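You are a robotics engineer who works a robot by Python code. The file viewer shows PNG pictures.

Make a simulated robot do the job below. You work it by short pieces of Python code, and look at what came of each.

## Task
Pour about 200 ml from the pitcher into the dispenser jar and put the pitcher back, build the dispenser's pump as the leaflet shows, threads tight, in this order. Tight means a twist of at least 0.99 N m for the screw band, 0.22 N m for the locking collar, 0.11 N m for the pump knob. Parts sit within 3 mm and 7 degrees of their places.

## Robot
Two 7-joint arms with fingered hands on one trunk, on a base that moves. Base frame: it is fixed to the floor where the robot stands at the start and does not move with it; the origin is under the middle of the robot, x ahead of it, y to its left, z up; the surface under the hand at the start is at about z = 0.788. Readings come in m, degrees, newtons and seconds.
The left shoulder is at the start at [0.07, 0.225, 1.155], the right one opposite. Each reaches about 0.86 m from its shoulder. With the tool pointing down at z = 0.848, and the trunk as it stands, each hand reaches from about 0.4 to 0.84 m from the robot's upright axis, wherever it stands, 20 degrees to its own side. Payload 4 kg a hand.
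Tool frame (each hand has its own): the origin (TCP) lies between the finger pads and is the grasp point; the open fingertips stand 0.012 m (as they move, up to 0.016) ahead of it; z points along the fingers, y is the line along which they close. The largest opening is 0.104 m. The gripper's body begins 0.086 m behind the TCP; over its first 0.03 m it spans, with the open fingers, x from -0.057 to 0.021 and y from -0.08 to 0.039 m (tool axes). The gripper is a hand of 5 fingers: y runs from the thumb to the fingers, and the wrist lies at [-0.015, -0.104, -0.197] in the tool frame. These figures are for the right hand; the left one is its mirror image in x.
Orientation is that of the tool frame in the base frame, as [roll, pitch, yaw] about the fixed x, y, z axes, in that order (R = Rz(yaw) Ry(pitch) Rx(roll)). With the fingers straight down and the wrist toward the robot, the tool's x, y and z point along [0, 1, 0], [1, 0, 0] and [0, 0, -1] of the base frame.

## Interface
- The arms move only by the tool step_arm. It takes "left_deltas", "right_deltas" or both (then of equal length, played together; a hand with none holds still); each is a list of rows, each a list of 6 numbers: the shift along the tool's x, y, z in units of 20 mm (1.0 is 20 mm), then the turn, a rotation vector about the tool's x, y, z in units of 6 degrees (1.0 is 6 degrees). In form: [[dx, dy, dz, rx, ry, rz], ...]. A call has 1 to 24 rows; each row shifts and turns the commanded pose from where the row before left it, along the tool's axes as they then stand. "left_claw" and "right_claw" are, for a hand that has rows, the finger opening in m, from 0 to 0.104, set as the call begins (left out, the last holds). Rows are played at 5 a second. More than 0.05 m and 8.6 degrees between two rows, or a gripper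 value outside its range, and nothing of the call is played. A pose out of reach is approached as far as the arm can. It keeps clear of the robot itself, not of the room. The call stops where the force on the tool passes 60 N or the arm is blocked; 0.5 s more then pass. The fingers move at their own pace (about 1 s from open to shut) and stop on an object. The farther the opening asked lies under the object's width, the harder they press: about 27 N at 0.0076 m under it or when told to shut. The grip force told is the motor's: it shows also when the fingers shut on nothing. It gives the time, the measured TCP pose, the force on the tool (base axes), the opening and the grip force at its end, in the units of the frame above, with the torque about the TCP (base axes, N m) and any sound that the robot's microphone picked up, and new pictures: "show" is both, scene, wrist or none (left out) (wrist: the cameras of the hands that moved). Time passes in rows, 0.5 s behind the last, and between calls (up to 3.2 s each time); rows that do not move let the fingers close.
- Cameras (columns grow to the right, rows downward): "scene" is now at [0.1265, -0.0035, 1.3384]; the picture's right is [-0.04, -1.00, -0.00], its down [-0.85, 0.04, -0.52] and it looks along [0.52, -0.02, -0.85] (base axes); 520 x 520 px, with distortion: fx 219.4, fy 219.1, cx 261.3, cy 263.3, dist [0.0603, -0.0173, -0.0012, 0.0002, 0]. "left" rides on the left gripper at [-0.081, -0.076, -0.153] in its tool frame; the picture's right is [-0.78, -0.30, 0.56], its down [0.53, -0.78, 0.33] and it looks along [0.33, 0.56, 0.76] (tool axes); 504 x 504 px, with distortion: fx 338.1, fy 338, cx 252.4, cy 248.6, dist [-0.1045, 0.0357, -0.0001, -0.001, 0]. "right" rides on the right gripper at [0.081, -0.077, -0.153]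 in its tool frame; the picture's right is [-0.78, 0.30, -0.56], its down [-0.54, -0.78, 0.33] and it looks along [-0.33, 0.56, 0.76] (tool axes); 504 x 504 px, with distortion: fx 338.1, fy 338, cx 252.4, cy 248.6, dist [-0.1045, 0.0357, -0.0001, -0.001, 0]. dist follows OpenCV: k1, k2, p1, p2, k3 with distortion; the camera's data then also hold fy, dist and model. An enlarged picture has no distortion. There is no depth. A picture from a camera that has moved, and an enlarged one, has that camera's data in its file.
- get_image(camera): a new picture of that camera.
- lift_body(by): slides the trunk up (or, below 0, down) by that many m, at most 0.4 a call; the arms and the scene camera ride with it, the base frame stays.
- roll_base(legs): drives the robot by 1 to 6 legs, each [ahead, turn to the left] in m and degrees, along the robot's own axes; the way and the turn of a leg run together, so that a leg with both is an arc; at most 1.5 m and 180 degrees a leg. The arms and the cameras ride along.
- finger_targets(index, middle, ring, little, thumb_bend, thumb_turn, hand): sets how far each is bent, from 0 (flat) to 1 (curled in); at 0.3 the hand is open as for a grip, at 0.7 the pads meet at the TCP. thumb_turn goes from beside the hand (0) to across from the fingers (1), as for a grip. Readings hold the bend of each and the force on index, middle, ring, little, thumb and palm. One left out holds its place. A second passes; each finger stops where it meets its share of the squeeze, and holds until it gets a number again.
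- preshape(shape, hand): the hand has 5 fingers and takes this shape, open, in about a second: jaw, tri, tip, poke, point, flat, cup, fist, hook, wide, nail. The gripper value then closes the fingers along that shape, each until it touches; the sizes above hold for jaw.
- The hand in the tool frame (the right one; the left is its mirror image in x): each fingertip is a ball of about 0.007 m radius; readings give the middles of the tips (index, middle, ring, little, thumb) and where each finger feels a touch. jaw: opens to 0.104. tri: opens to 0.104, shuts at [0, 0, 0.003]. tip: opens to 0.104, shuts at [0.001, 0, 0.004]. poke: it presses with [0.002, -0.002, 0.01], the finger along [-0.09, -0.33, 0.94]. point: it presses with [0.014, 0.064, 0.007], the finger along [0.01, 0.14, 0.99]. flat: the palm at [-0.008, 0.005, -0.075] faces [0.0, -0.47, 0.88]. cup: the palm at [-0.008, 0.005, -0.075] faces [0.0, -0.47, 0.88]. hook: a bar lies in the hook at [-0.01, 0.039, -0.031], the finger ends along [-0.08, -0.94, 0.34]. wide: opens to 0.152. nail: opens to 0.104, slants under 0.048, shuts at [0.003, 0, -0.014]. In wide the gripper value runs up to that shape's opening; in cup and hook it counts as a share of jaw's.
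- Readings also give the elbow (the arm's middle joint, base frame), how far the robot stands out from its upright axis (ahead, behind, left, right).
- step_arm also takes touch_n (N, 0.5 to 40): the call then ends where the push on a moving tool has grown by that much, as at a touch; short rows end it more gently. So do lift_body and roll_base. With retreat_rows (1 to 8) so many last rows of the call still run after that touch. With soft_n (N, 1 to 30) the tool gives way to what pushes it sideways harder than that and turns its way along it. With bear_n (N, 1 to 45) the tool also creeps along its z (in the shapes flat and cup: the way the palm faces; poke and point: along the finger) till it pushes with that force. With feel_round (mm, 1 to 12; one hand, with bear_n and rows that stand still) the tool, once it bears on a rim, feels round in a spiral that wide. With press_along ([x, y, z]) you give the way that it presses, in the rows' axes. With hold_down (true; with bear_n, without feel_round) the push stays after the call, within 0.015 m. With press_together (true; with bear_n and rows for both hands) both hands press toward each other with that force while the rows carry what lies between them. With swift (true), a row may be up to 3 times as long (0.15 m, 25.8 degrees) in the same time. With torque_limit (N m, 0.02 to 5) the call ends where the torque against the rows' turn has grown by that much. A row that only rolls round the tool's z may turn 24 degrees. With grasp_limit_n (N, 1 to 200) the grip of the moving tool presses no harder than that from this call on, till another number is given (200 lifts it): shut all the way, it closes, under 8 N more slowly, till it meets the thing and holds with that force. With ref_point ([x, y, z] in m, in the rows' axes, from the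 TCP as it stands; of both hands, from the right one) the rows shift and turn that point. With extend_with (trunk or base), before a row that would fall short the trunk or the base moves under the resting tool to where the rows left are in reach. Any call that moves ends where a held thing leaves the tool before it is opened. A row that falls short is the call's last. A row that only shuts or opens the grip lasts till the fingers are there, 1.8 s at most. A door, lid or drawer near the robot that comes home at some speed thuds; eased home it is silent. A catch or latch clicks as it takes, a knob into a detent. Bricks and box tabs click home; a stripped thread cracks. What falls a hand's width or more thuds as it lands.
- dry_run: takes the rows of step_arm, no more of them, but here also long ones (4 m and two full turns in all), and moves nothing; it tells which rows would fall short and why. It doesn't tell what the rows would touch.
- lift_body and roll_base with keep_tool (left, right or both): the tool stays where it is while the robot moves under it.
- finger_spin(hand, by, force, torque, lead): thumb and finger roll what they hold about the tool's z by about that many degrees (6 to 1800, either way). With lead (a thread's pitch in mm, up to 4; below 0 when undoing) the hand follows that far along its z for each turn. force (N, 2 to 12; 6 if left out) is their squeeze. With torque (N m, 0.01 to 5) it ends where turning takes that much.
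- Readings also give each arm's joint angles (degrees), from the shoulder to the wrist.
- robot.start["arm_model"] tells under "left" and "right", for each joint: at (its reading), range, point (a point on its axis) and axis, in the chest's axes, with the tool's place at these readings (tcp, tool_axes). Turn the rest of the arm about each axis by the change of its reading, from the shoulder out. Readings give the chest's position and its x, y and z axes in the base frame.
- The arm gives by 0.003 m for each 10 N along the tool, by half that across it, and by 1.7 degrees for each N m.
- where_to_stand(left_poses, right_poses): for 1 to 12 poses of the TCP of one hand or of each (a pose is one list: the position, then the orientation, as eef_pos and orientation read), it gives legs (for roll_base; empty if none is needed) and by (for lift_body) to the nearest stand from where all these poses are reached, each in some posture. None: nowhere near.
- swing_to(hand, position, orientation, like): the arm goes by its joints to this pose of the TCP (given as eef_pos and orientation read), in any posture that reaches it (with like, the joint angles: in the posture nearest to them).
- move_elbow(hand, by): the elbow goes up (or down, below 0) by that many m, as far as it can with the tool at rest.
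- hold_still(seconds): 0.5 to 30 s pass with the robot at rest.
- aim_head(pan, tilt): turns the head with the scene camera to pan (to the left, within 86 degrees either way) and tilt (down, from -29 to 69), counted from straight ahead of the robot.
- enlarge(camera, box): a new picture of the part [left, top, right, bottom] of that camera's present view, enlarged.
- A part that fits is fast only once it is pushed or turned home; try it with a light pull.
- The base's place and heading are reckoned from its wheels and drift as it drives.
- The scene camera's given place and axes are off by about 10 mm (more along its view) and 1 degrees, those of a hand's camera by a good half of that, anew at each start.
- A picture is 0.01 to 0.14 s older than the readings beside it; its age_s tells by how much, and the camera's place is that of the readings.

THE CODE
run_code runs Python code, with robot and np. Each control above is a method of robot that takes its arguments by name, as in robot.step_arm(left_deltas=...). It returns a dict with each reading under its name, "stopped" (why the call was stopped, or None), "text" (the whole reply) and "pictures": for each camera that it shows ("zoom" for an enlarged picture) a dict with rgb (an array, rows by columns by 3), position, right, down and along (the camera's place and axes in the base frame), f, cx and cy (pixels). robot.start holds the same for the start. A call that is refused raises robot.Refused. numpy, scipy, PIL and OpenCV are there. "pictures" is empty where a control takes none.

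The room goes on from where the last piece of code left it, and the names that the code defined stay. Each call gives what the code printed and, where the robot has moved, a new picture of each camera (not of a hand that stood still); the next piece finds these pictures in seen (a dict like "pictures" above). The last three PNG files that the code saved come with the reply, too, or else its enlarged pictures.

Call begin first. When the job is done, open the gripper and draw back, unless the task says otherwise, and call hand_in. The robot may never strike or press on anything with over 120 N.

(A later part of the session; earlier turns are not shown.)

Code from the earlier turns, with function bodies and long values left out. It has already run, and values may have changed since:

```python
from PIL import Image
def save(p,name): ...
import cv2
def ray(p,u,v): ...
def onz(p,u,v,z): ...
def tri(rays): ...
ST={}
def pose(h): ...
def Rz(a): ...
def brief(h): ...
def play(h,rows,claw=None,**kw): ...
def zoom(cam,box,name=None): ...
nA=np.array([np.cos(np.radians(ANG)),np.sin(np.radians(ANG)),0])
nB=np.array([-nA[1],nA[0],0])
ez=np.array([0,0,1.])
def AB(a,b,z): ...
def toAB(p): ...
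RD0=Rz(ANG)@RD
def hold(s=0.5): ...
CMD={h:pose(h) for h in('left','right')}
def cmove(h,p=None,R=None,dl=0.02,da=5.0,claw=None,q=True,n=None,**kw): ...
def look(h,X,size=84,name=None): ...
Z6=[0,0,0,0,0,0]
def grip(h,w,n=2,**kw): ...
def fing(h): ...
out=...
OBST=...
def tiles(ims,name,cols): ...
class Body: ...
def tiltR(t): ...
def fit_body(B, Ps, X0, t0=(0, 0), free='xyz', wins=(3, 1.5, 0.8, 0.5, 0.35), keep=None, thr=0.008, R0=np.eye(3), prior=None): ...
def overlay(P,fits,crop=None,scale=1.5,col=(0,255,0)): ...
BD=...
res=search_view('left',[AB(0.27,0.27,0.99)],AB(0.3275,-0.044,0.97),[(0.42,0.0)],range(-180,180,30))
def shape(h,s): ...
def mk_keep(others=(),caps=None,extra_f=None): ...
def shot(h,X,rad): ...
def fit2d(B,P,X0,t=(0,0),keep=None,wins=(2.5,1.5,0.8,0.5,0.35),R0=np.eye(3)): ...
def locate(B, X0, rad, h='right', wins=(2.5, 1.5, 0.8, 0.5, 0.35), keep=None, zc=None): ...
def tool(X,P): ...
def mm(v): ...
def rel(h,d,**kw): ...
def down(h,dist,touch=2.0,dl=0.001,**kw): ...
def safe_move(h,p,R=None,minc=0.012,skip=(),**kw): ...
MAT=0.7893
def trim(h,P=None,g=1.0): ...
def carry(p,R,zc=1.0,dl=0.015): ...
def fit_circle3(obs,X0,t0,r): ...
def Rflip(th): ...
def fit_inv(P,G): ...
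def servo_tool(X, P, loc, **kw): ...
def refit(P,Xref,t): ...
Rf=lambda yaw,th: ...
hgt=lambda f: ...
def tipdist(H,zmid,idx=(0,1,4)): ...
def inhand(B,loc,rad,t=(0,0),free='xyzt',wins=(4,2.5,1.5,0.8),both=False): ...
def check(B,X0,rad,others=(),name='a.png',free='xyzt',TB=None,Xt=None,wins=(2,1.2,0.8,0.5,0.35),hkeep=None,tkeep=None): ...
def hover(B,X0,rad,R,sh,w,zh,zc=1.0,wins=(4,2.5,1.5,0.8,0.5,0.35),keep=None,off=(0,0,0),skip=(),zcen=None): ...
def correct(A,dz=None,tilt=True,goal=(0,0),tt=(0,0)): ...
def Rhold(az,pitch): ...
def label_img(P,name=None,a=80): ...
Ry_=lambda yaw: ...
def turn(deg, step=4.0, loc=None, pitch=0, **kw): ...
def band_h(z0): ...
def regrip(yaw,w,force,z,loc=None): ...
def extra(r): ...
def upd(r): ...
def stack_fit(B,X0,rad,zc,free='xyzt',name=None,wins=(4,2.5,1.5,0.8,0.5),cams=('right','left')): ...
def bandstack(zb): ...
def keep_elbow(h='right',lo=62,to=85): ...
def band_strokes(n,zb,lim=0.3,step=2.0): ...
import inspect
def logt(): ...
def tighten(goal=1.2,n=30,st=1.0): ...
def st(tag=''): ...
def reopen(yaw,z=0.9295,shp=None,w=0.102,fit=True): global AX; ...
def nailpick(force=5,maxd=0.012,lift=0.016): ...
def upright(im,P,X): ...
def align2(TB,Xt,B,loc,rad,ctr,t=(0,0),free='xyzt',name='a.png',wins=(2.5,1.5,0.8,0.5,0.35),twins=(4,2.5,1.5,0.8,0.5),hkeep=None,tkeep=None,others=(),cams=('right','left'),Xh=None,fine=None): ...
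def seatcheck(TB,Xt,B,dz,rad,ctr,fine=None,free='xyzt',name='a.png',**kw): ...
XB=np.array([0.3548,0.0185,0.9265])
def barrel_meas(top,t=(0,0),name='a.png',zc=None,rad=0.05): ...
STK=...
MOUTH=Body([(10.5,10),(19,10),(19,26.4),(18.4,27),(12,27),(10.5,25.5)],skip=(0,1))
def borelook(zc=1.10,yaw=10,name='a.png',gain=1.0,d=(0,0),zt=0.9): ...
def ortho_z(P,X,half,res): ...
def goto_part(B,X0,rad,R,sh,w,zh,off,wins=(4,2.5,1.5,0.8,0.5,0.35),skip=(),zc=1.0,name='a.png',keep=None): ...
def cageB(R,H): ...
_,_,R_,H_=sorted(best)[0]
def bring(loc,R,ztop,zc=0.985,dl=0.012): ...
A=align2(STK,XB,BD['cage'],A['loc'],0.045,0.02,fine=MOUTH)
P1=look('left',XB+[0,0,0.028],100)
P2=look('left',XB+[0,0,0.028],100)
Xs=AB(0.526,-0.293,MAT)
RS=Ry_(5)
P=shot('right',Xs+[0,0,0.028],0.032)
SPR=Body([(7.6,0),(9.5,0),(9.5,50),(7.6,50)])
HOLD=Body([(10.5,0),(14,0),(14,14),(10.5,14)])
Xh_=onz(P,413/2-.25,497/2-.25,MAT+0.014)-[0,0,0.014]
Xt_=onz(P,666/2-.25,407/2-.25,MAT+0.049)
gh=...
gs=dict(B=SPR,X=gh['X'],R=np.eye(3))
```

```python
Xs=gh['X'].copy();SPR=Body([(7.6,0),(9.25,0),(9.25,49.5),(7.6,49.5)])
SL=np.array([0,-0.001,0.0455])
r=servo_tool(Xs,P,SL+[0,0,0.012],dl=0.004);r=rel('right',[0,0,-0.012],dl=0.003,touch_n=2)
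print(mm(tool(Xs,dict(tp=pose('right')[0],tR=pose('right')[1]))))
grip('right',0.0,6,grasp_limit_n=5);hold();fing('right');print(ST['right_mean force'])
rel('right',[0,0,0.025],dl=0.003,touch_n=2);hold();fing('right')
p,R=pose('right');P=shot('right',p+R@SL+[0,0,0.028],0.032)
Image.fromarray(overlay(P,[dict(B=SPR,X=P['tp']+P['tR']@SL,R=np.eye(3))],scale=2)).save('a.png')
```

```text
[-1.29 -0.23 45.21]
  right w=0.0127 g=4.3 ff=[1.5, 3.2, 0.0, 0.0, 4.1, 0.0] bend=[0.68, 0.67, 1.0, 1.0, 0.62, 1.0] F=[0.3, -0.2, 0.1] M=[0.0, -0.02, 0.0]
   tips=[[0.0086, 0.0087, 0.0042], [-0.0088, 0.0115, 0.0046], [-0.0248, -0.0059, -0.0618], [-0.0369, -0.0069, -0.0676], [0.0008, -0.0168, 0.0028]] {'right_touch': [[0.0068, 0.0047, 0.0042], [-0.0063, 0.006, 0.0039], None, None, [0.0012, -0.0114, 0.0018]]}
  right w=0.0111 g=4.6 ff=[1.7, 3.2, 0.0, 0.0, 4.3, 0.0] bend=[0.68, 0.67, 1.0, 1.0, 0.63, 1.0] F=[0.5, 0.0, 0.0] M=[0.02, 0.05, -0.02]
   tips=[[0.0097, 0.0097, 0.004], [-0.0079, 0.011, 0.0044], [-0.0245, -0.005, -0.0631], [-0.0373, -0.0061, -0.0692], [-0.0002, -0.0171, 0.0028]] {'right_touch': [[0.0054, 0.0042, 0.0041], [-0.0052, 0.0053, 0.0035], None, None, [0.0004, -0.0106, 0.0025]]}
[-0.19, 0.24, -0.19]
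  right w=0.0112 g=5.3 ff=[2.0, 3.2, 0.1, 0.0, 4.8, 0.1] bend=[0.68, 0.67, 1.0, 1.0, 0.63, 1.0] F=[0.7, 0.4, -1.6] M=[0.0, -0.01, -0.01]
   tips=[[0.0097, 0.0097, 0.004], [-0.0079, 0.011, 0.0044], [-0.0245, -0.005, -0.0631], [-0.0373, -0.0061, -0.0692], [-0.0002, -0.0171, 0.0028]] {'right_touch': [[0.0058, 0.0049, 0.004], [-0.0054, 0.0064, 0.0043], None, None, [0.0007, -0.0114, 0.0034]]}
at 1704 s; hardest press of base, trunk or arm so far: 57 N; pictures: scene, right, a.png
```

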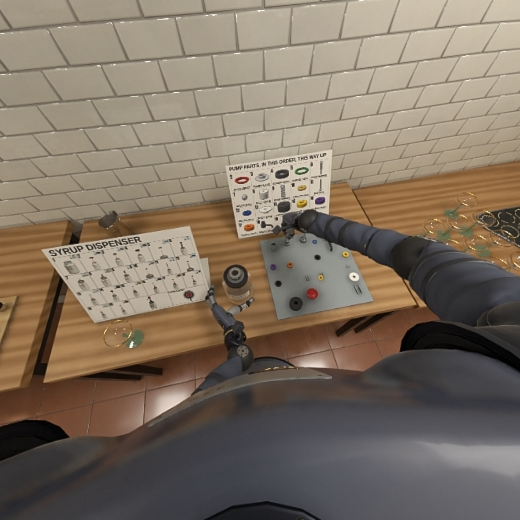

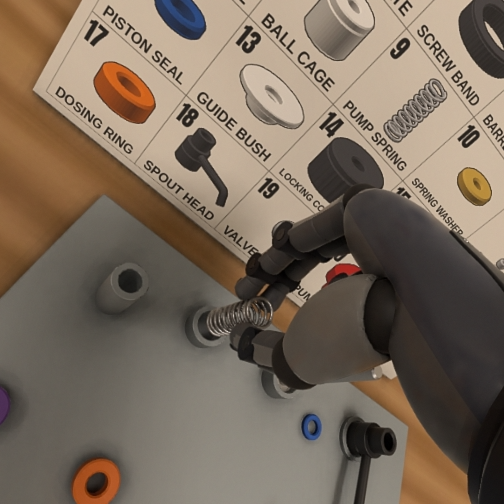

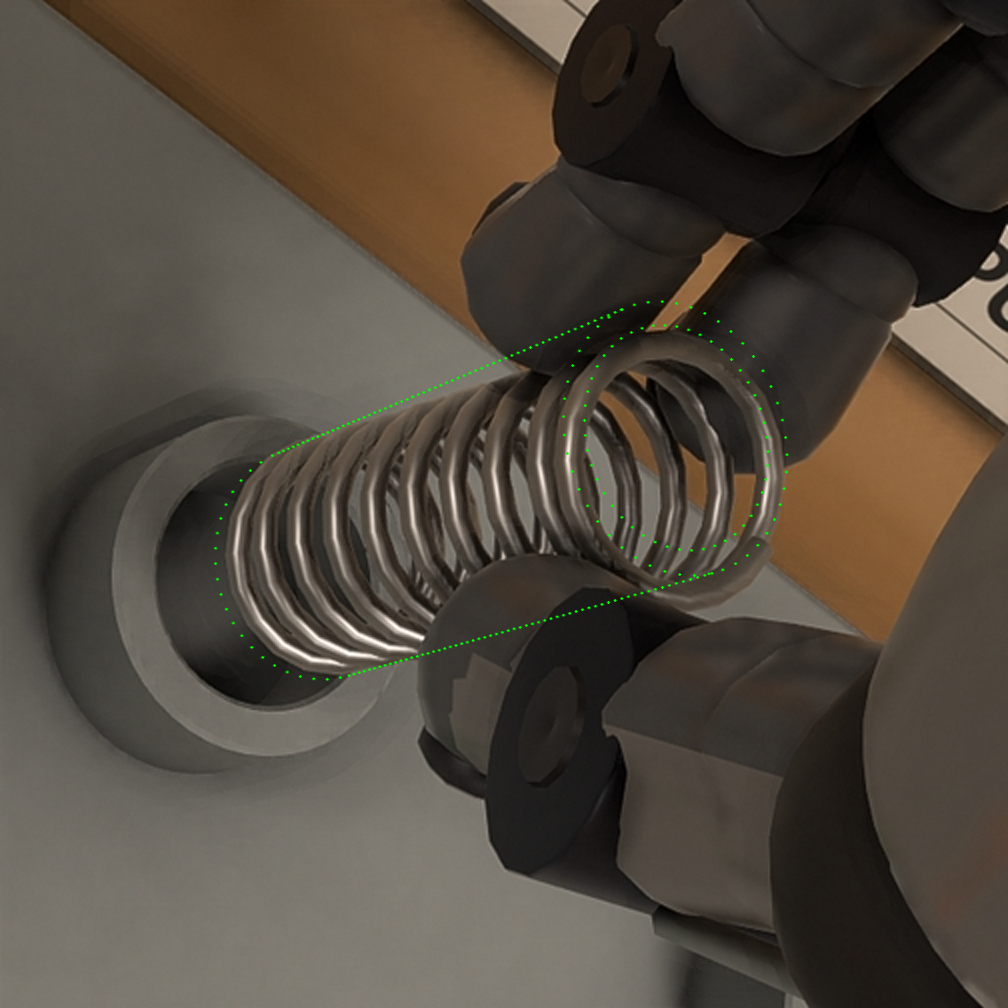

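```python
OBST['spring']=(0.5285,-0.292,0.014,0.804)
RJ=Ry_(25)
bring(SL,RJ,XB[2]+0.027+0.008,zc=1.025)
SPS=Body([(0,0),(9.1,0),(9.1,49.5),(0,49.5)])
A=align2(STK,XB,SPS,SL,0.055,0.035,fine=MOUTH,wins=(1.5,1.0,0.7,0.5))
```

```text
elbow up 0.096 [] 84
  right w=0.0118 g=4.6 ff=[2.2, 2.5, 0.0, 0.1, 4.6, 0.0] bend=[0.68, 0.66, 1.0, 1.0, 0.63, 1.0] F=[-0.4, 0.0, 1.2] M=[-0.02, 0.01, 0.0]
   tips=[[0.0095, 0.0111, 0.004], [-0.0096, 0.0111, 0.0037], [-0.0246, -0.005, -0.0639], [-0.0365, -0.0057, -0.0694], [0.0008, -0.0152, 0.003]] {'right_touch': [[0.0054, 0.0052, 0.0043], [-0.0062, 0.0064, 0.0037], None, None, [-0.0002, -0.0112, 0.0022]]}
  target [0.3545 0.0183 0.9268] L-R [-3.83 -1.51  1.28] fine [array([ 0.01, -0.05,  0.01]), array([-0.02,  0.54,  0.08])] err [(0.1, 0.93), (0.11, 0.85)] 
  held-target mm [ 0.76 -0.12 34.  ] tilt [ 0.4 -1.2] res [0.06 0.06] err 0.16 frac 0.57 loc [-0.32 -0.52 45.38]
at 1717 s; hardest press of base, trunk or arm so far: 57 N; pictures: scene, right, a.png
```

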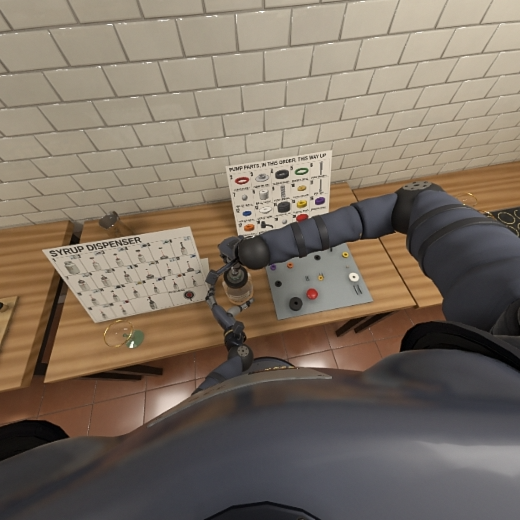

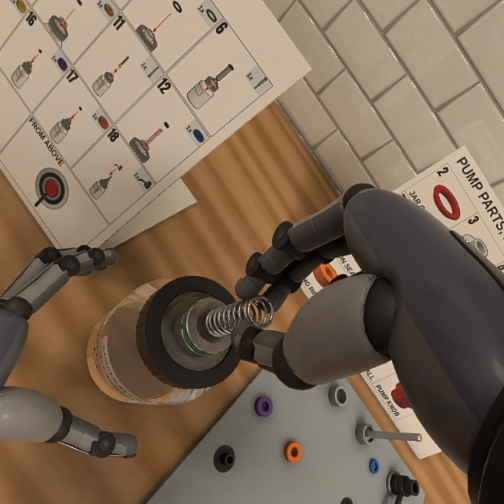

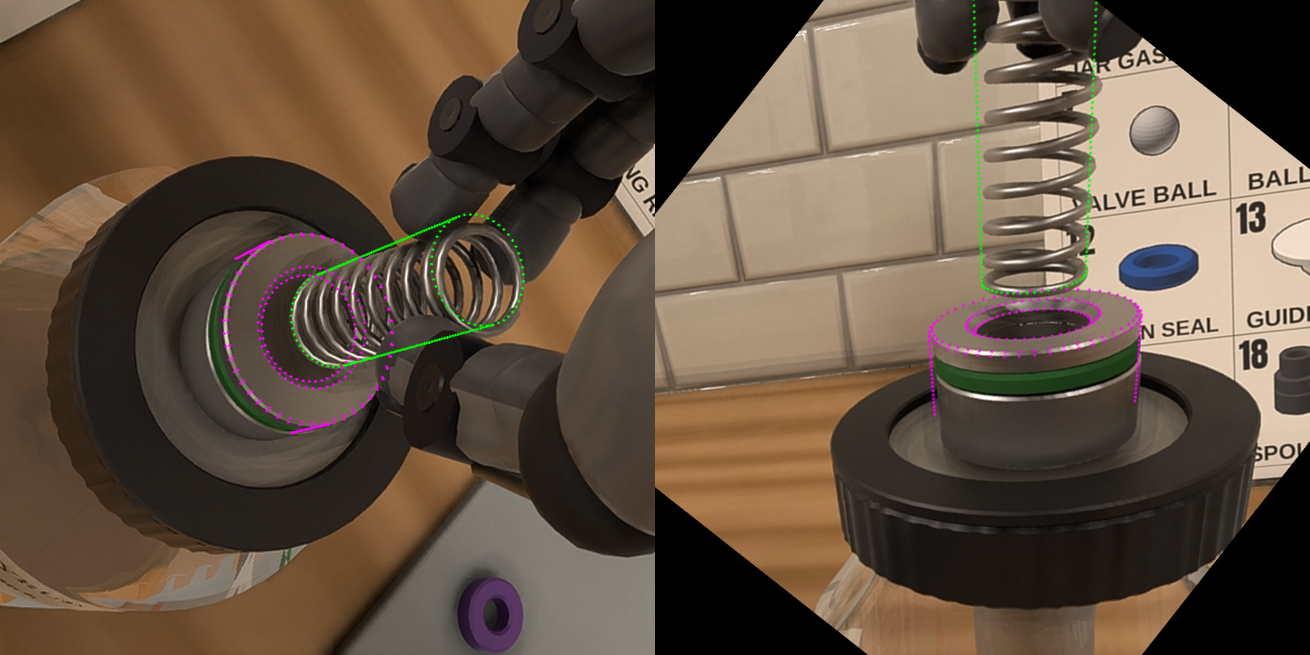

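```python
A['t']=np.radians([2.0,-1.2]);correct(A)
hit=down('right',0.039,touch=1.5,dl=0.002);hold();print(ST['right_mean force']);fing('right')
P1=look('left',XB+[0,0,0.032],110)
r=grip('right',0.028,3);hold(1.0)
P2=look('left',XB+[0,0,0.032],110)
tiles([upright(np.asarray(P['rgb']).astype(np.uint8),P,XB) for P in(P1,P2)],'b.png',2)
rel('right',[0,0,0.02],dl=0.005)
P=borelook(1.135,d=(0.0,0.0))
```

```text
down: hit=False z=0.9688 F=[0.7, -0.3, -0.6] ff=[2.7, 3.5, 0.0, 0.0, 5.2, 0.1]
[0.17, -0.08, -0.34]
  right w=0.0117 g=5.1 ff=[2.8, 3.6, 0.1, 0.0, 5.1, 0.0] bend=[0.68, 0.67, 1.0, 1.0, 0.63, 1.0] F=[0.9, 0.4, 0.0] M=[0.01, 0.02, 0.03]
   tips=[[0.0092, 0.011, 0.003], [-0.0077, 0.0109, 0.0038], [-0.0246, -0.005, -0.0639], [-0.0365, -0.0057, -0.0694], [0.0003, -0.0165, 0.0031]] {'right_touch': [[0.006, 0.0057, 0.0036], [-0.0065, 0.0076, 0.0037], None, None, [0.0016, -0.01, 0.0029]]}
  right w=0.0271 g=0.0 ff=[0.0, 0.1, 0.0, 0.0, 0.1, 0.0] bend=[0.59, 0.59, 0.95, 0.96, 0.59, 1.0] F=[-0.6, -0.3, 0.0] M=[0.0, 0.0, -0.02]
   tips=[[0.009, 0.0207, 0.0036], [-0.0073, 0.0214, 0.004], [-0.0249, -0.0072, -0.0553], [-0.0357, -0.0081, -0.0625], [-0.0006, -0.0221, 0.0035]] {}
[-0.0005 -0.0013]
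at 1730 s; hardest press of base, trunk or arm so far: 57 N; pictures: scene, right, b.png, a.png
```

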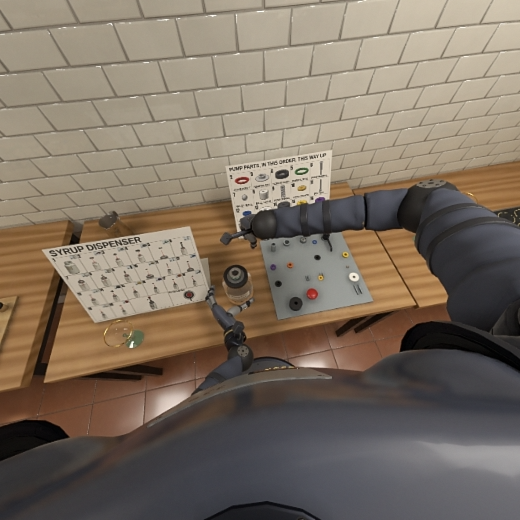

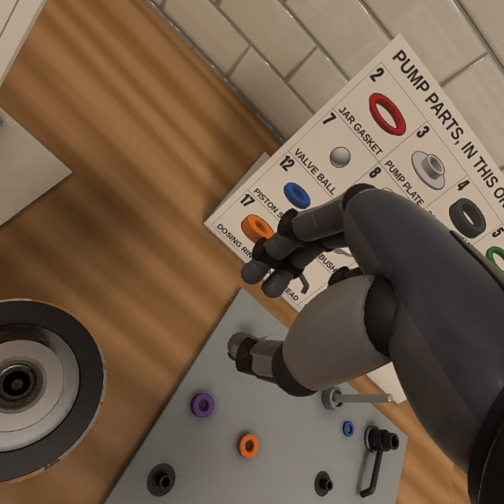

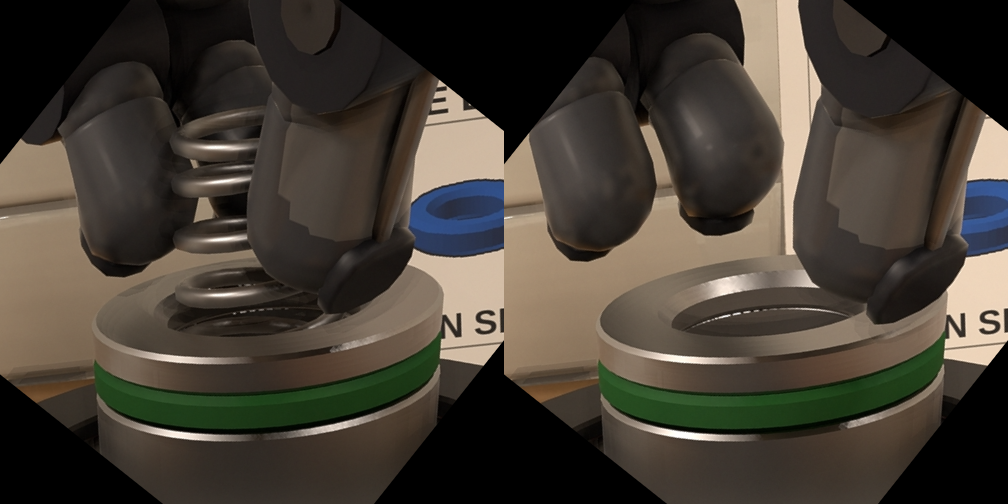

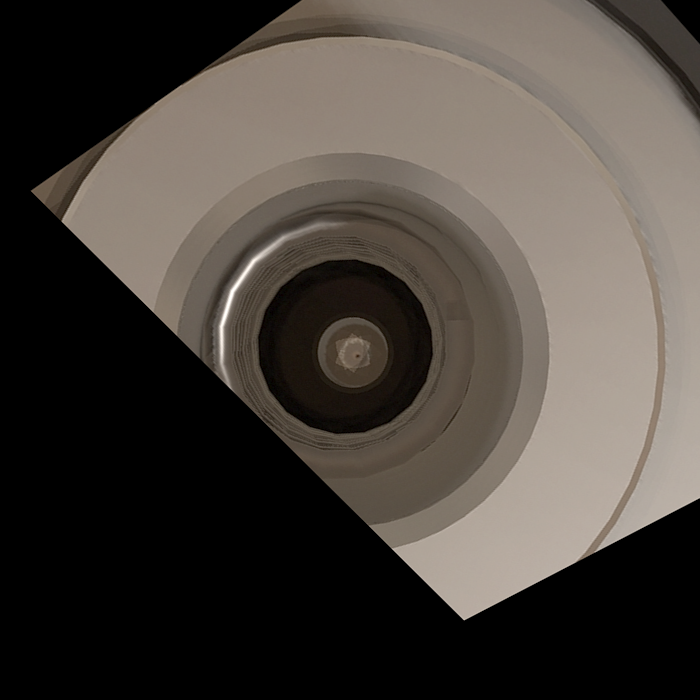

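```python
Xw=AB(0.337,-0.38,MAT+0.007);RWs=Rz(0)@RD0
cmove('right',np.r_[CMD['right'][0][:2],1.0],dl=0.01);shape('right','nail');play('right',[Z6],claw=0.034)
safe_move('right',np.r_[Xw[:2],1.0],RWs);safe_move('right',np.r_[Xw[:2],0.83],RWs,minc=-1,dl=0.012);hold();brief('right')
Pw1=shot('right',Xw,0.028);trim('right',Pw1,0.7)
cmove('right',np.r_[Xw[:2],0.83],Rz(-50)@RD0,dl=0.012,da=4);hold();brief('right')
Pw2=shot('right',Xw,0.028)
tiles([cv2.resize(np.asarray(P['rgb']).astype(np.uint8),None,fx=1.5,fy=1.5,interpolation=cv2.INTER_CUBIC) for P in (Pw1,Pw2)],'a.png',2)
zoom('scene',[300,260,345,305],'b.png');
```

```text
right: t=1741.0 p=[ 0.4077 -0.3037  0.8303] o=[179.8, -0.1, 101.5] F=[0.4, -0.4, -0.5] M=[-0.01, 0.02, 0.01] w=0.0341 g=0.0 ff=[0.0, 0.0, 0.0, 0.0, 0.1, 0.0] q=[40.4, 56.0, -99.0, 90.2, -7.7, -34.6, 101.7] el=[0.2064, -0.5196, 1.2616]
right: t=1744.5 p=[ 0.4079 -0.3027  0.8297] o=[180.0, -0.1, 52.0] F=[0.3, -0.5, 0.2] M=[0.02, -0.03, 0.01] w=0.0341 g=0.1 ff=[0.0, 0.0, 0.0, 0.1, 0.1, 0.1] q=[35.4, 45.6, -88.1, 89.4, 9.3, -72.0, 124.5] el=[0.2158, -0.4772, 1.2188]
at 1745 s; hardest press of base, trunk or arm so far: 57 N; pictures: scene, right, a.png, b.png
```

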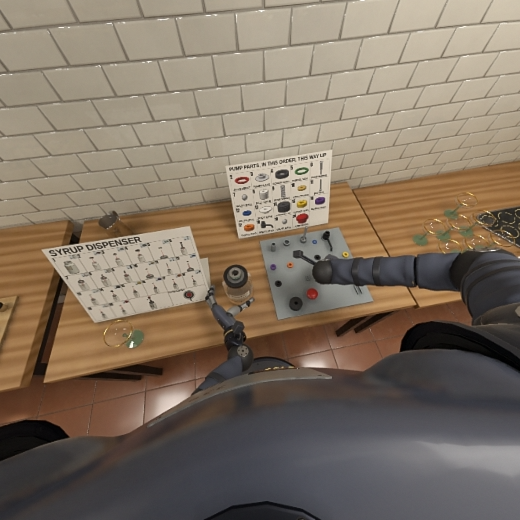

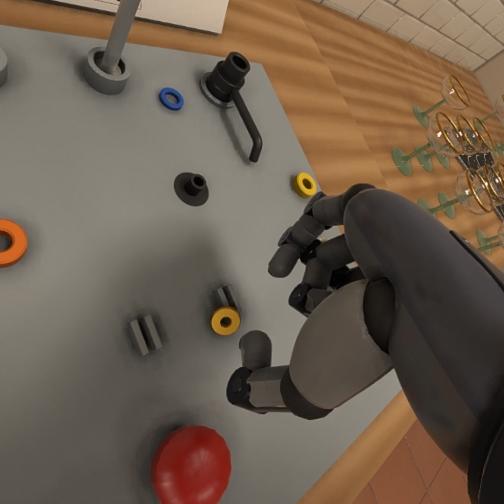

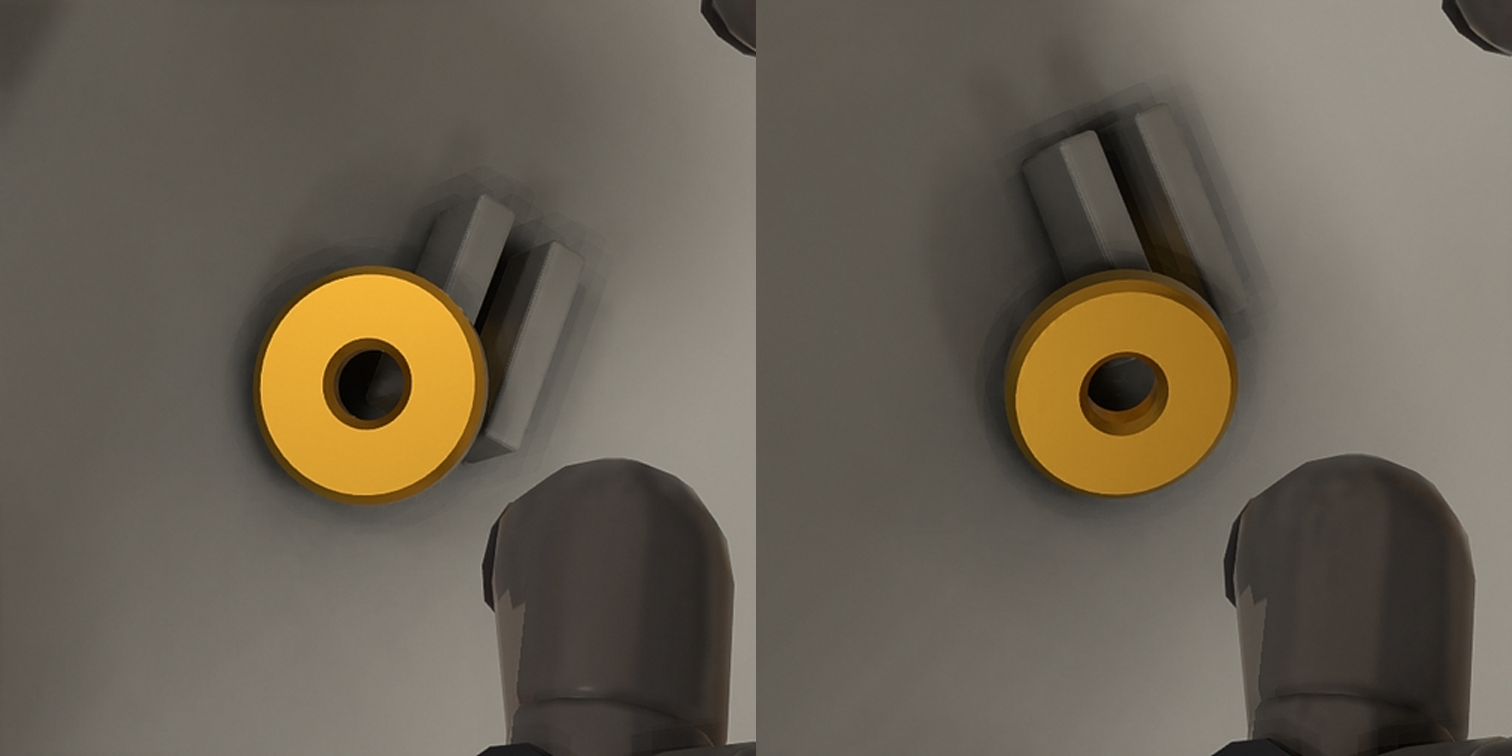

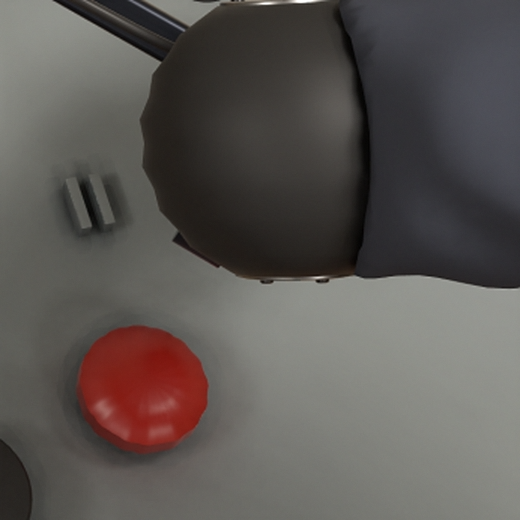

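```python
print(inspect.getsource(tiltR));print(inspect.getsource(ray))
Xw,res=tri([(Pw1['position'],ray(Pw1,367/1.5-.17,384/1.5-.17)),(Pw2['position'],ray(Pw2,368/1.5-.17,394/1.5-.17))]);print(toAB(Xw),res)
def washB(R,H=3,r=3): return Body([(r+.7,0),(R-.7,0),(R,.7),(R,H-.7),(R-.7,H),(r+.7,H),(r,H-.7),(r,.7)])
n0=Pw1['position']-Xw;n0/=np.linalg.norm(n0);rv=np.cross(ez,n0);rv=rv/np.linalg.norm(rv)*np.arccos(n0[2])
out=[]
for R_ in (9.5,9.7,9.85,10):
    g=fit_body(washB(R_),[Pw1,Pw2],Xw-0.003*n0,rv[:2],free='xyzt',keep=mk_keep(),wins=(1.5,0.8,0.5,0.35));out.append((g['err'],R_,g));print(R_,g['err'],g['frac'])
_,R_,gw=min(out,key=lambda x:x[0]);BD['washer']=washB(R_);nW=gw['R'][:,2];Cw=gw['X']+0.0015*nW
print('centre',toAB(Cw),'tilt',np.degrees(np.arccos(nW[2])),'azimuth',np.degrees(np.arctan2(nW@nB,nW@nA)))
for nm,uv in (('L far outer',(484,194)),('L far inner',(514,210)),('R far inner',(555,240)),('R far outer',(585,258)),('R near inner',(485,430)),('R near outer',(518,452))):
    print(nm,toAB(onz(Pw1,uv[0]/1.5,uv[1]/1.5,MAT+0.008)))
tiles([overlay(P,[gw]) for P in (Pw1,Pw2)],'a.png',2)
```

```text
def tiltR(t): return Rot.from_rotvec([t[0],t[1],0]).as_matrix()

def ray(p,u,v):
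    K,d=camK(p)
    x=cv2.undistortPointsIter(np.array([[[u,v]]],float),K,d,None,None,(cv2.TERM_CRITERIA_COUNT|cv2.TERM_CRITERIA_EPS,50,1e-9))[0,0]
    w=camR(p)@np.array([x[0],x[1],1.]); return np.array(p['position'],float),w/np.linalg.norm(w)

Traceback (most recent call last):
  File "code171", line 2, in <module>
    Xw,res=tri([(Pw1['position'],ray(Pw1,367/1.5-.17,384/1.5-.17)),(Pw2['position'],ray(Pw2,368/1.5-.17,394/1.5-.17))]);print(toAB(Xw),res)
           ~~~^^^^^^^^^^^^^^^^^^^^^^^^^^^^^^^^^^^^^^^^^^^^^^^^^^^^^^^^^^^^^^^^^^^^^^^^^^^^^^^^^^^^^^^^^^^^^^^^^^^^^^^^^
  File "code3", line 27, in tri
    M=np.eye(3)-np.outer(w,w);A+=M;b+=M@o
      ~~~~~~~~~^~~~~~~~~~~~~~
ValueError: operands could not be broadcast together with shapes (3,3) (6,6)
at 1745 s; hardest press of base, trunk or arm so far: 57 N; pictures: none, as the robot has not moved
```

```python
Xw,res=tri([ray(Pw1,367/1.5-.17,384/1.5-.17),ray(Pw2,368/1.5-.17,394/1.5-.17)]);print(toAB(Xw),res)
def washB(R,H=3,r=3): return Body([(r+.7,0),(R-.7,0),(R,.7),(R,H-.7),(R-.7,H),(r+.7,H),(r,H-.7),(r,.7)])
n0=Pw1['position']-Xw;n0/=np.linalg.norm(n0);rv=np.cross(ez,n0);rv=rv/np.linalg.norm(rv)*np.arccos(n0[2])
out=[]
for R_ in (9.5,9.7,9.85,10):
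    g=fit_body(washB(R_),[Pw1,Pw2],Xw-0.003*n0,rv[:2],free='xyzt',keep=mk_keep(),wins=(1.5,0.8,0.5,0.35));out.append((g['err'],R_,g));print(R_,g['err'],g['frac'])
_,R_,gw=min(out,key=lambda x:x[0]);BD['washer']=washB(R_);nW=gw['R'][:,2];Cw=gw['X']+0.0015*nW
print('centre',toAB(Cw),'tilt',np.degrees(np.arccos(nW[2])),'azimuth',np.degrees(np.arctan2(nW@nB,nW@nA)))
for nm,uv in (('L far outer',(484,194)),('L far inner',(514,210)),('R far inner',(555,240)),('R far outer',(585,258)),('R near inner',(485,430)),('R near outer',(518,452))):
    print(nm,toAB(onz(Pw1,uv[0]/1.5,uv[1]/1.5,MAT+0.008)))
tiles([overlay(P,[gw]) for P in (Pw1,Pw2)],'a.png',2)
```

```text
[ 0.3355 -0.3795  0.7955] [np.float64(0.0003372355172654562), np.float64(0.0003372355172655019)]
9.5 0.19646709757409964 0.8890429958391124
9.7 0.13773905728385566 0.9155124653739612
9.85 0.09758383694127548 0.9182825484764543
10 0.11642558436014405 0.9276773296244785
centre [ 0.3361 -0.3804  0.7948] tilt 38.93484586121768 azimuth 124.1425612451345
L far outer [ 0.3559 -0.3832  0.7973]
L far inner [ 0.3562 -0.3865  0.7973]
R far inner [ 0.3558 -0.3914  0.7973]
R far outer [ 0.3558 -0.3948  0.7973]
R near inner [ 0.3367 -0.391   0.7973]
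R near outer [ 0.3364 -0.3947  0.7973]
at 1745 s; hardest press of base, trunk or arm so far: 57 N; pictures: a.png
```

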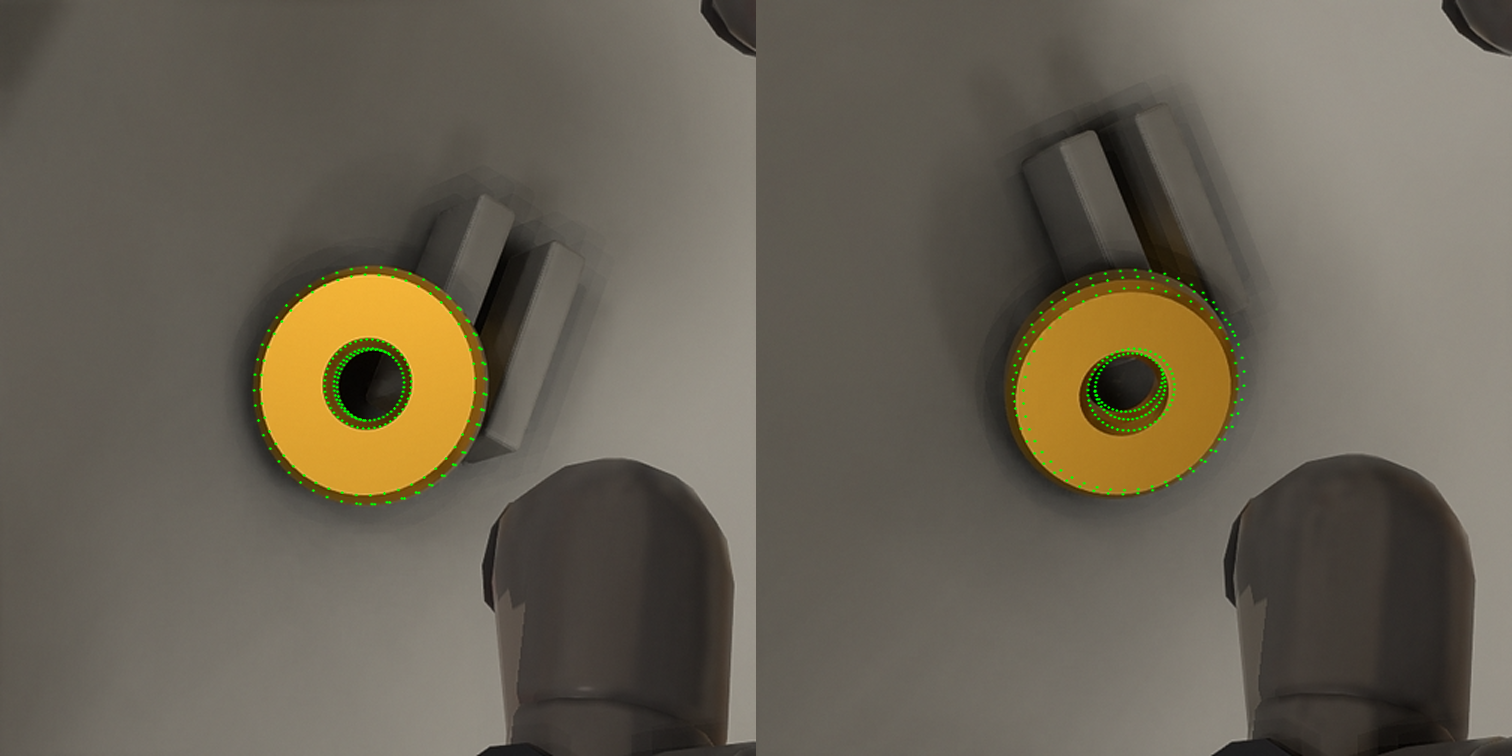

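```python
Cw=AB(0.3353,-0.3796,0.7962);RWs=Rz(29)@RD0;WL=np.array([0.0025,-0.0008,-0.0143])
cmove('right',Cw+[0,0,0.02]-RWs@WL,RWs,dl=0.01,da=4);hold();brief('right')
P=shot('right',Cw,0.028)
g=fit2d(BD['washer'],P,Cw-0.0015*nW,gw['t'],keep=mk_keep(),wins=(2.5,1.5,0.8,0.5));c=g['X']+0.0015*nW
c=P['position']+(c-P['position'])*(0.7962-P['position'][2])/(c[2]-P['position'][2]);print(toAB(c),g['err'],g['frac'],mm(tool(c,P)))
servo_tool(c,P,WL+[0,0,0.01]);r=rel('right',[0,0,-0.01],dl=0.002,touch_n=1.5);hold();fing('right')
P=shot('right',Cw,0.028);g=fit2d(BD['washer'],P,c-0.0015*nW,gw['t'],keep=mk_keep(),wins=(2.5,1.5,0.8,0.5));print(mm(tool(g['X']+0.0015*nW,P)))
Image.fromarray(overlay(P,[g])).save('a.png')
```

```text
right: t=1749.6 p=[ 0.41   -0.3063  0.8033] o=[-179.9, 0.2, 131.1] F=[-0.4, -0.2, 0.0] M=[-0.01, 0.02, 0.0] w=0.0341 g=0.0 ff=[0.0, 0.0, 0.0, 0.0, 0.0, 0.1] q=[40.2, 53.9, -99.2, 76.4, -22.3, -5.7, 93.0] el=[0.2106, -0.5122, 1.2531]
[ 0.3363 -0.3798  0.7962] 0.07097466997917866 0.9860724233983287 [3.75 0.46 7.45]
  ! ["stopped in row 5 (right hand): the force on the tool changed by as much as was asked; the commanded pose now lies on the row's line, as far along as the tool got"]
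  STOP stopped in row 5 (right hand): the force on the tool changed by as much as was asked; the commanded pose now lies on the row's line, as far along as the tool got
  right w=0.0342 g=0.1 ff=[0.6, 0.0, 0.1, 0.0, 0.0, 0.1] bend=[0.68, 0.93, 0.95, 0.96, 0.49, 1.0] F=[0.6, 0.1, 0.0] M=[0.06, -0.02, 0.0]
   tips=[[0.0013, 0.0236, -0.0137], [-0.0096, -0.0041, -0.046], [-0.0253, -0.0065, -0.0543], [-0.0366, -0.0075, -0.0625], [0.0025, -0.0252, -0.0144]] {'right_touch': [[0.006, 0.0211, -0.0064], None, None, None, None]}
[  1.28   0.54 -13.74]
at 1753 s; hardest press of base, trunk or arm so far: 57 N; pictures: scene, right, a.png
```

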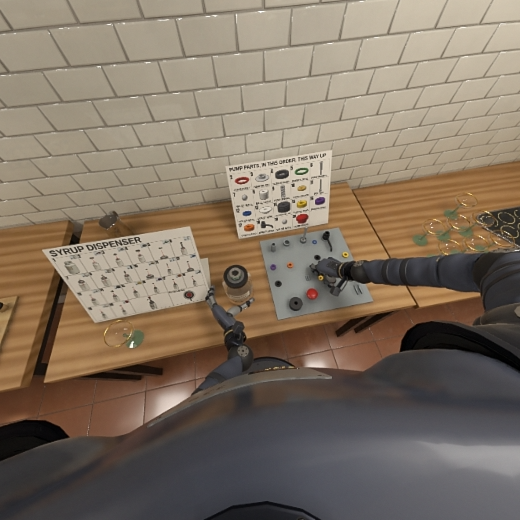

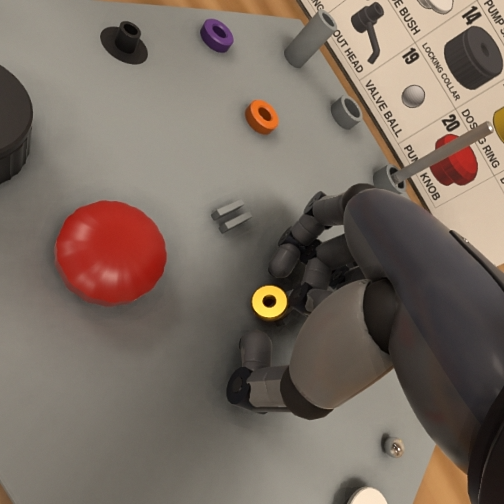

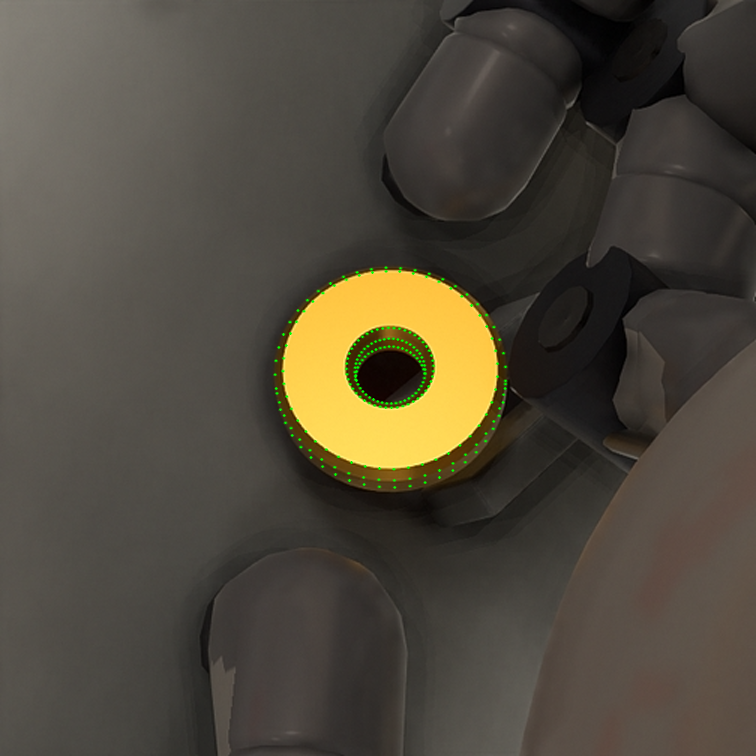

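```python
rel('right',RWs@np.array([-0.0011,0.0012,-0.0004]),dl=0.001)
grip('right',0.0,7,grasp_limit_n=3.5);hold();fing('right')
rel('right',[0,0,0.004],dl=0.002);hold();fing('right')
p,R=pose('right');P=shot('right',p+R@WL,0.028);save(P,'a.png')
```

```text
right w=0.0126 g=4.2 ff=[6.7, 0.0, 0.0, 0.0, 5.8, 0.0] bend=[0.73, 0.98, 0.99, 1.0, 0.5, 1.0] F=[-0.1, -0.6, 1.4] M=[0.0, -0.03, -0.02]
   tips=[[0.0036, 0.0128, -0.0135], [-0.009, -0.0047, -0.0539], [-0.0253, -0.0059, -0.061], [-0.0355, -0.007, -0.0676], [0.0022, -0.0168, -0.0151]] {'right_touch': [[0.004, 0.0083, -0.0117], None, None, None, [0.0026, -0.0108, -0.0146]]}
  right w=0.0126 g=3.6 ff=[6.6, 0.0, 0.0, 0.0, 5.8, 0.0] bend=[0.73, 0.98, 0.99, 1.0, 0.5, 1.0] F=[0.5, 0.7, 1.1] M=[0.0, -0.05, -0.01]
   tips=[[0.0036, 0.0128, -0.0135], [-0.009, -0.0047, -0.0539], [-0.0253, -0.0059, -0.061], [-0.0355, -0.007, -0.0676], [0.0022, -0.0168, -0.0151]] {'right_touch': [[0.0033, 0.0079, -0.0117], None, None, None, [0.0017, -0.0111, -0.0149]]}
  right w=0.0125 g=4.4 ff=[5.4, 0.0, 0.1, 0.0, 5.5, 0.0] bend=[0.73, 0.98, 0.99, 1.0, 0.5, 1.0] F=[0.1, -0.1, 0.8] M=[0.03, 0.01, -0.02]
   tips=[[0.0024, 0.0133, -0.0119], [-0.009, -0.0047, -0.0539], [-0.0253, -0.0059, -0.061], [-0.0355, -0.007, -0.0676], [0.0022, -0.0168, -0.0151]] {'right_touch': [[0.0031, 0.0079, -0.0127], None, None, None, [0.0019, -0.0105, -0.0149]]}
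at 1758 s; hardest press of base, trunk or arm so far: 57 N; pictures: scene, right, a.png
```

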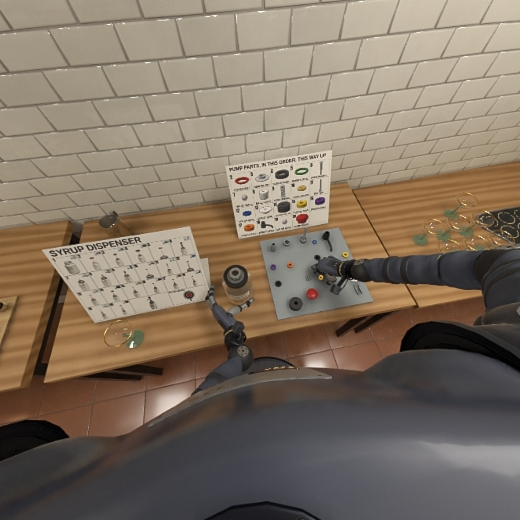

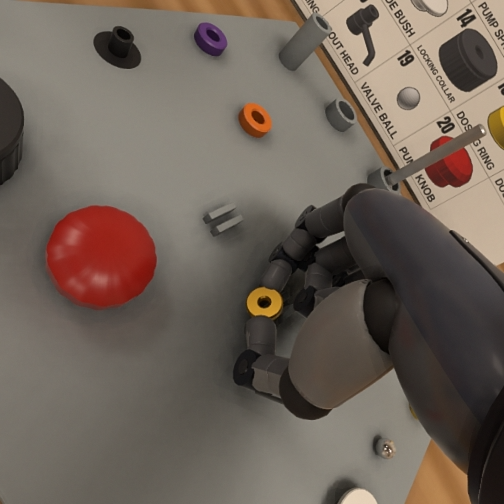

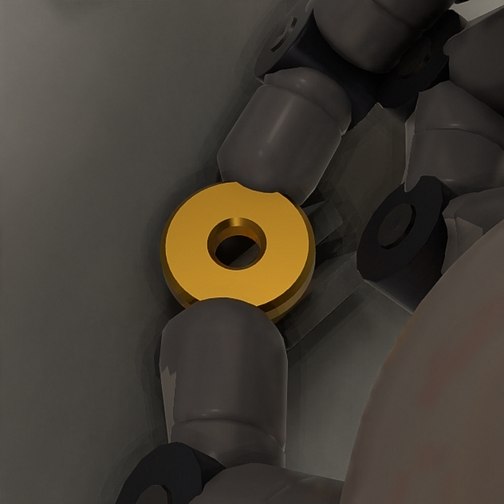

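```python
rel('right',[0,0,0.016],dl=0.004)
RWs=Rz(10)@RD0;Xw=AB(0.405,-0.352,MAT)
cmove('right',np.r_[Xw[:2],CMD['right'][0][2]],RWs,dl=0.008,da=3);fing('right')
hit=down('right',0.024,touch=1.5,dl=0.001);fing('right')
grip('right',0.032,4);hold(1.0)
rel('right',[0,0,0.008],dl=0.004);hold()
P=shot('right',Xw,0.03);save(P,'a.png')
```

```text
right w=0.0125 g=3.2 ff=[5.4, 0.0, 0.0, 0.0, 5.4, 0.1] bend=[0.73, 0.98, 0.99, 1.0, 0.5, 1.0] F=[-0.6, -0.6, 0.1] M=[-0.04, -0.02, -0.03]
   tips=[[0.0024, 0.0133, -0.0119], [-0.009, -0.0047, -0.0539], [-0.0253, -0.0059, -0.061], [-0.0355, -0.007, -0.0676], [0.0022, -0.0168, -0.0151]] {'right_touch': [[0.003, 0.0078, -0.0132], None, None, None, [0.0013, -0.0117, -0.0153]]}
   ['stopped in row 21 (right hand): the force on the tool changed by as much as was asked; the commanded pose now ']
  down: hit=True z=0.7823 F=[0.4, 0.1, 0.7] ff=[6.4, 0.1, 0.1, 0.0, 5.7, 0.0]
  right w=0.0125 g=3.3 ff=[6.4, 0.1, 0.1, 0.0, 5.7, 0.0] bend=[0.73, 0.98, 0.99, 1.0, 0.5, 1.0] F=[0.4, 0.1, 0.7] M=[0.0, 0.01, 0.0]
   tips=[[0.0031, 0.0125, -0.0122], [-0.009, -0.0047, -0.0539], [-0.0253, -0.0059, -0.061], [-0.0355, -0.007, -0.0676], [0.0022, -0.0168, -0.0151]] {'right_touch': [[0.0032, 0.008, -0.0122], None, None, None, [0.0019, -0.0119, -0.0146]]}
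  right w=0.0329 g=0.0 ff=[0.0, 0.1, 0.0, 0.1, 0.1, 0.0] bend=[0.69, 0.93, 0.95, 0.96, 0.48, 1.0] F=[-0.2, -0.6, -0.4] M=[-0.03, 0.01, 0.0]
   tips=[[0.0015, 0.0232, -0.0131], [-0.0081, -0.0041, -0.0481], [-0.0249, -0.0071, -0.0558], [-0.0368, -0.0099, -0.0611], [0.0019, -0.0241, -0.0149]] {}
at 1770 s; hardest press of base, trunk or arm so far: 57 N; pictures: scene, right, a.png
```

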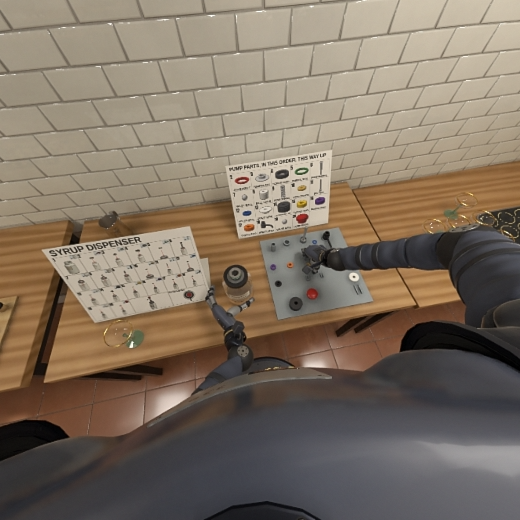

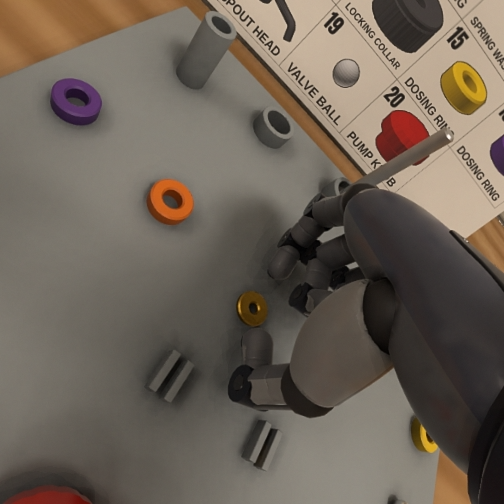

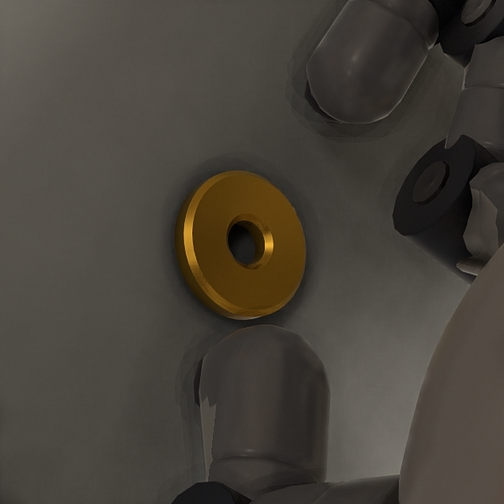

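```python
Xw=onz(P,246,242,MAT+0.0035)-[0,0,0.0035]
out=[]
for H_ in (3,3.5,4):
    g=fit_body(washB(9.85,H_),[P],Xw,free='xy',keep=mk_keep(),wins=(1.5,0.8,0.5,0.35));out.append((g['err'],H_,g));print(H_,g['err'],g['frac'])
_,H_,g=min(out,key=lambda x:x[0]);BD['washer']=washB(9.85,H_);print(mm(tool(g['X'],P)))
a=overlay(P,[g])
l=tool(g['X'],P);servo_tool(g['X'],P,[0.0022,-0.0009,l[2]],dl=0.002)
nailpick(force=4,lift=0.016)
WL=np.array([0.0022,-0.001,-0.0065])
G=inhand(BD['washer'],WL,0.025);tiles([a,overlay(G['P'],[G])],'a.png',2)
```

```text
3 0.08337214299266196 0.9803921568627451
3.5 0.07368220239395906 0.9832402234636871
4 0.0807577155497977 0.9860335195530726
[ 3.01 -1.27  1.1 ]
   ['stopped in row 12 (right hand): the force on the tool changed by as much as was asked; the commanded pose now ']
  down: hit=True z=0.7819 F=[0.6, -0.6, 1.4] ff=[1.2, 0.1, 0.0, 0.0, 0.1, 0.1]
[ 0.4689 -0.2605  0.7815] [0.1, -1.3, 3.4]
  right w=0.0325 g=0.0 ff=[2.3, 0.0, 0.0, 0.1, 0.2, 0.0] bend=[0.7, 0.93, 0.95, 0.96, 0.5, 1.0] F=[0.1, -1.3, 3.4] M=[0.05, -0.04, -0.02]
   tips=[[0.0021, 0.0228, -0.0139], [-0.0081, -0.0041, -0.0481], [-0.0249, -0.0071, -0.0558], [-0.0368, -0.0099, -0.0611], [0.0019, -0.0241, -0.0149]] {'right_touch': [[0.0055, 0.0191, -0.0075], None, None, None, None]}
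[ 0.4697 -0.261   0.7817]
  right w=0.0149 g=3.7 ff=[7.2, 0.1, 0.0, 0.1, 5.8, 0.1] bend=[0.74, 0.95, 0.97, 0.98, 0.5, 1.0] F=[-0.3, -0.8, 2.9] M=[0.02, -0.01, 0.03]
   tips=[[0.0033, 0.0128, -0.014], [-0.0096, -0.0038, -0.0507], [-0.0249, -0.0071, -0.0593], [-0.0356, -0.0075, -0.0632], [0.0026, -0.0164, -0.0152]] {'right_touch': [[0.0018, 0.012, -0.0075], None, None, None, [0.0007, -0.0104, -0.0087]]}
  right w=0.0149 g=4.1 ff=[4.0, 0.0, 0.0, 0.0, 4.4, 0.1] bend=[0.73, 0.98, 1.0, 1.0, 0.5, 1.0] F=[0.8, 0.9, -1.1] M=[0.0, 0.0, 0.0]
   tips=[[0.0033, 0.0128, -0.014], [-0.0086, -0.0022, -0.0549], [-0.025, -0.0057, -0.0628], [-0.0362, -0.0064, -0.0685], [0.0034, -0.0164, -0.0148]] {'right_touch': [[0.0, 0.0073, -0.0086], None, None, None, [0.0015, -0.011, -0.0087]]}
  in hand [ 2.42 -1.98 -8.65] tilt [-6.6  1.4] err 0.060 frac 0.96
at 1777 s; hardest press of base, trunk or arm so far: 57 N; pictures: scene, right, a.png
```

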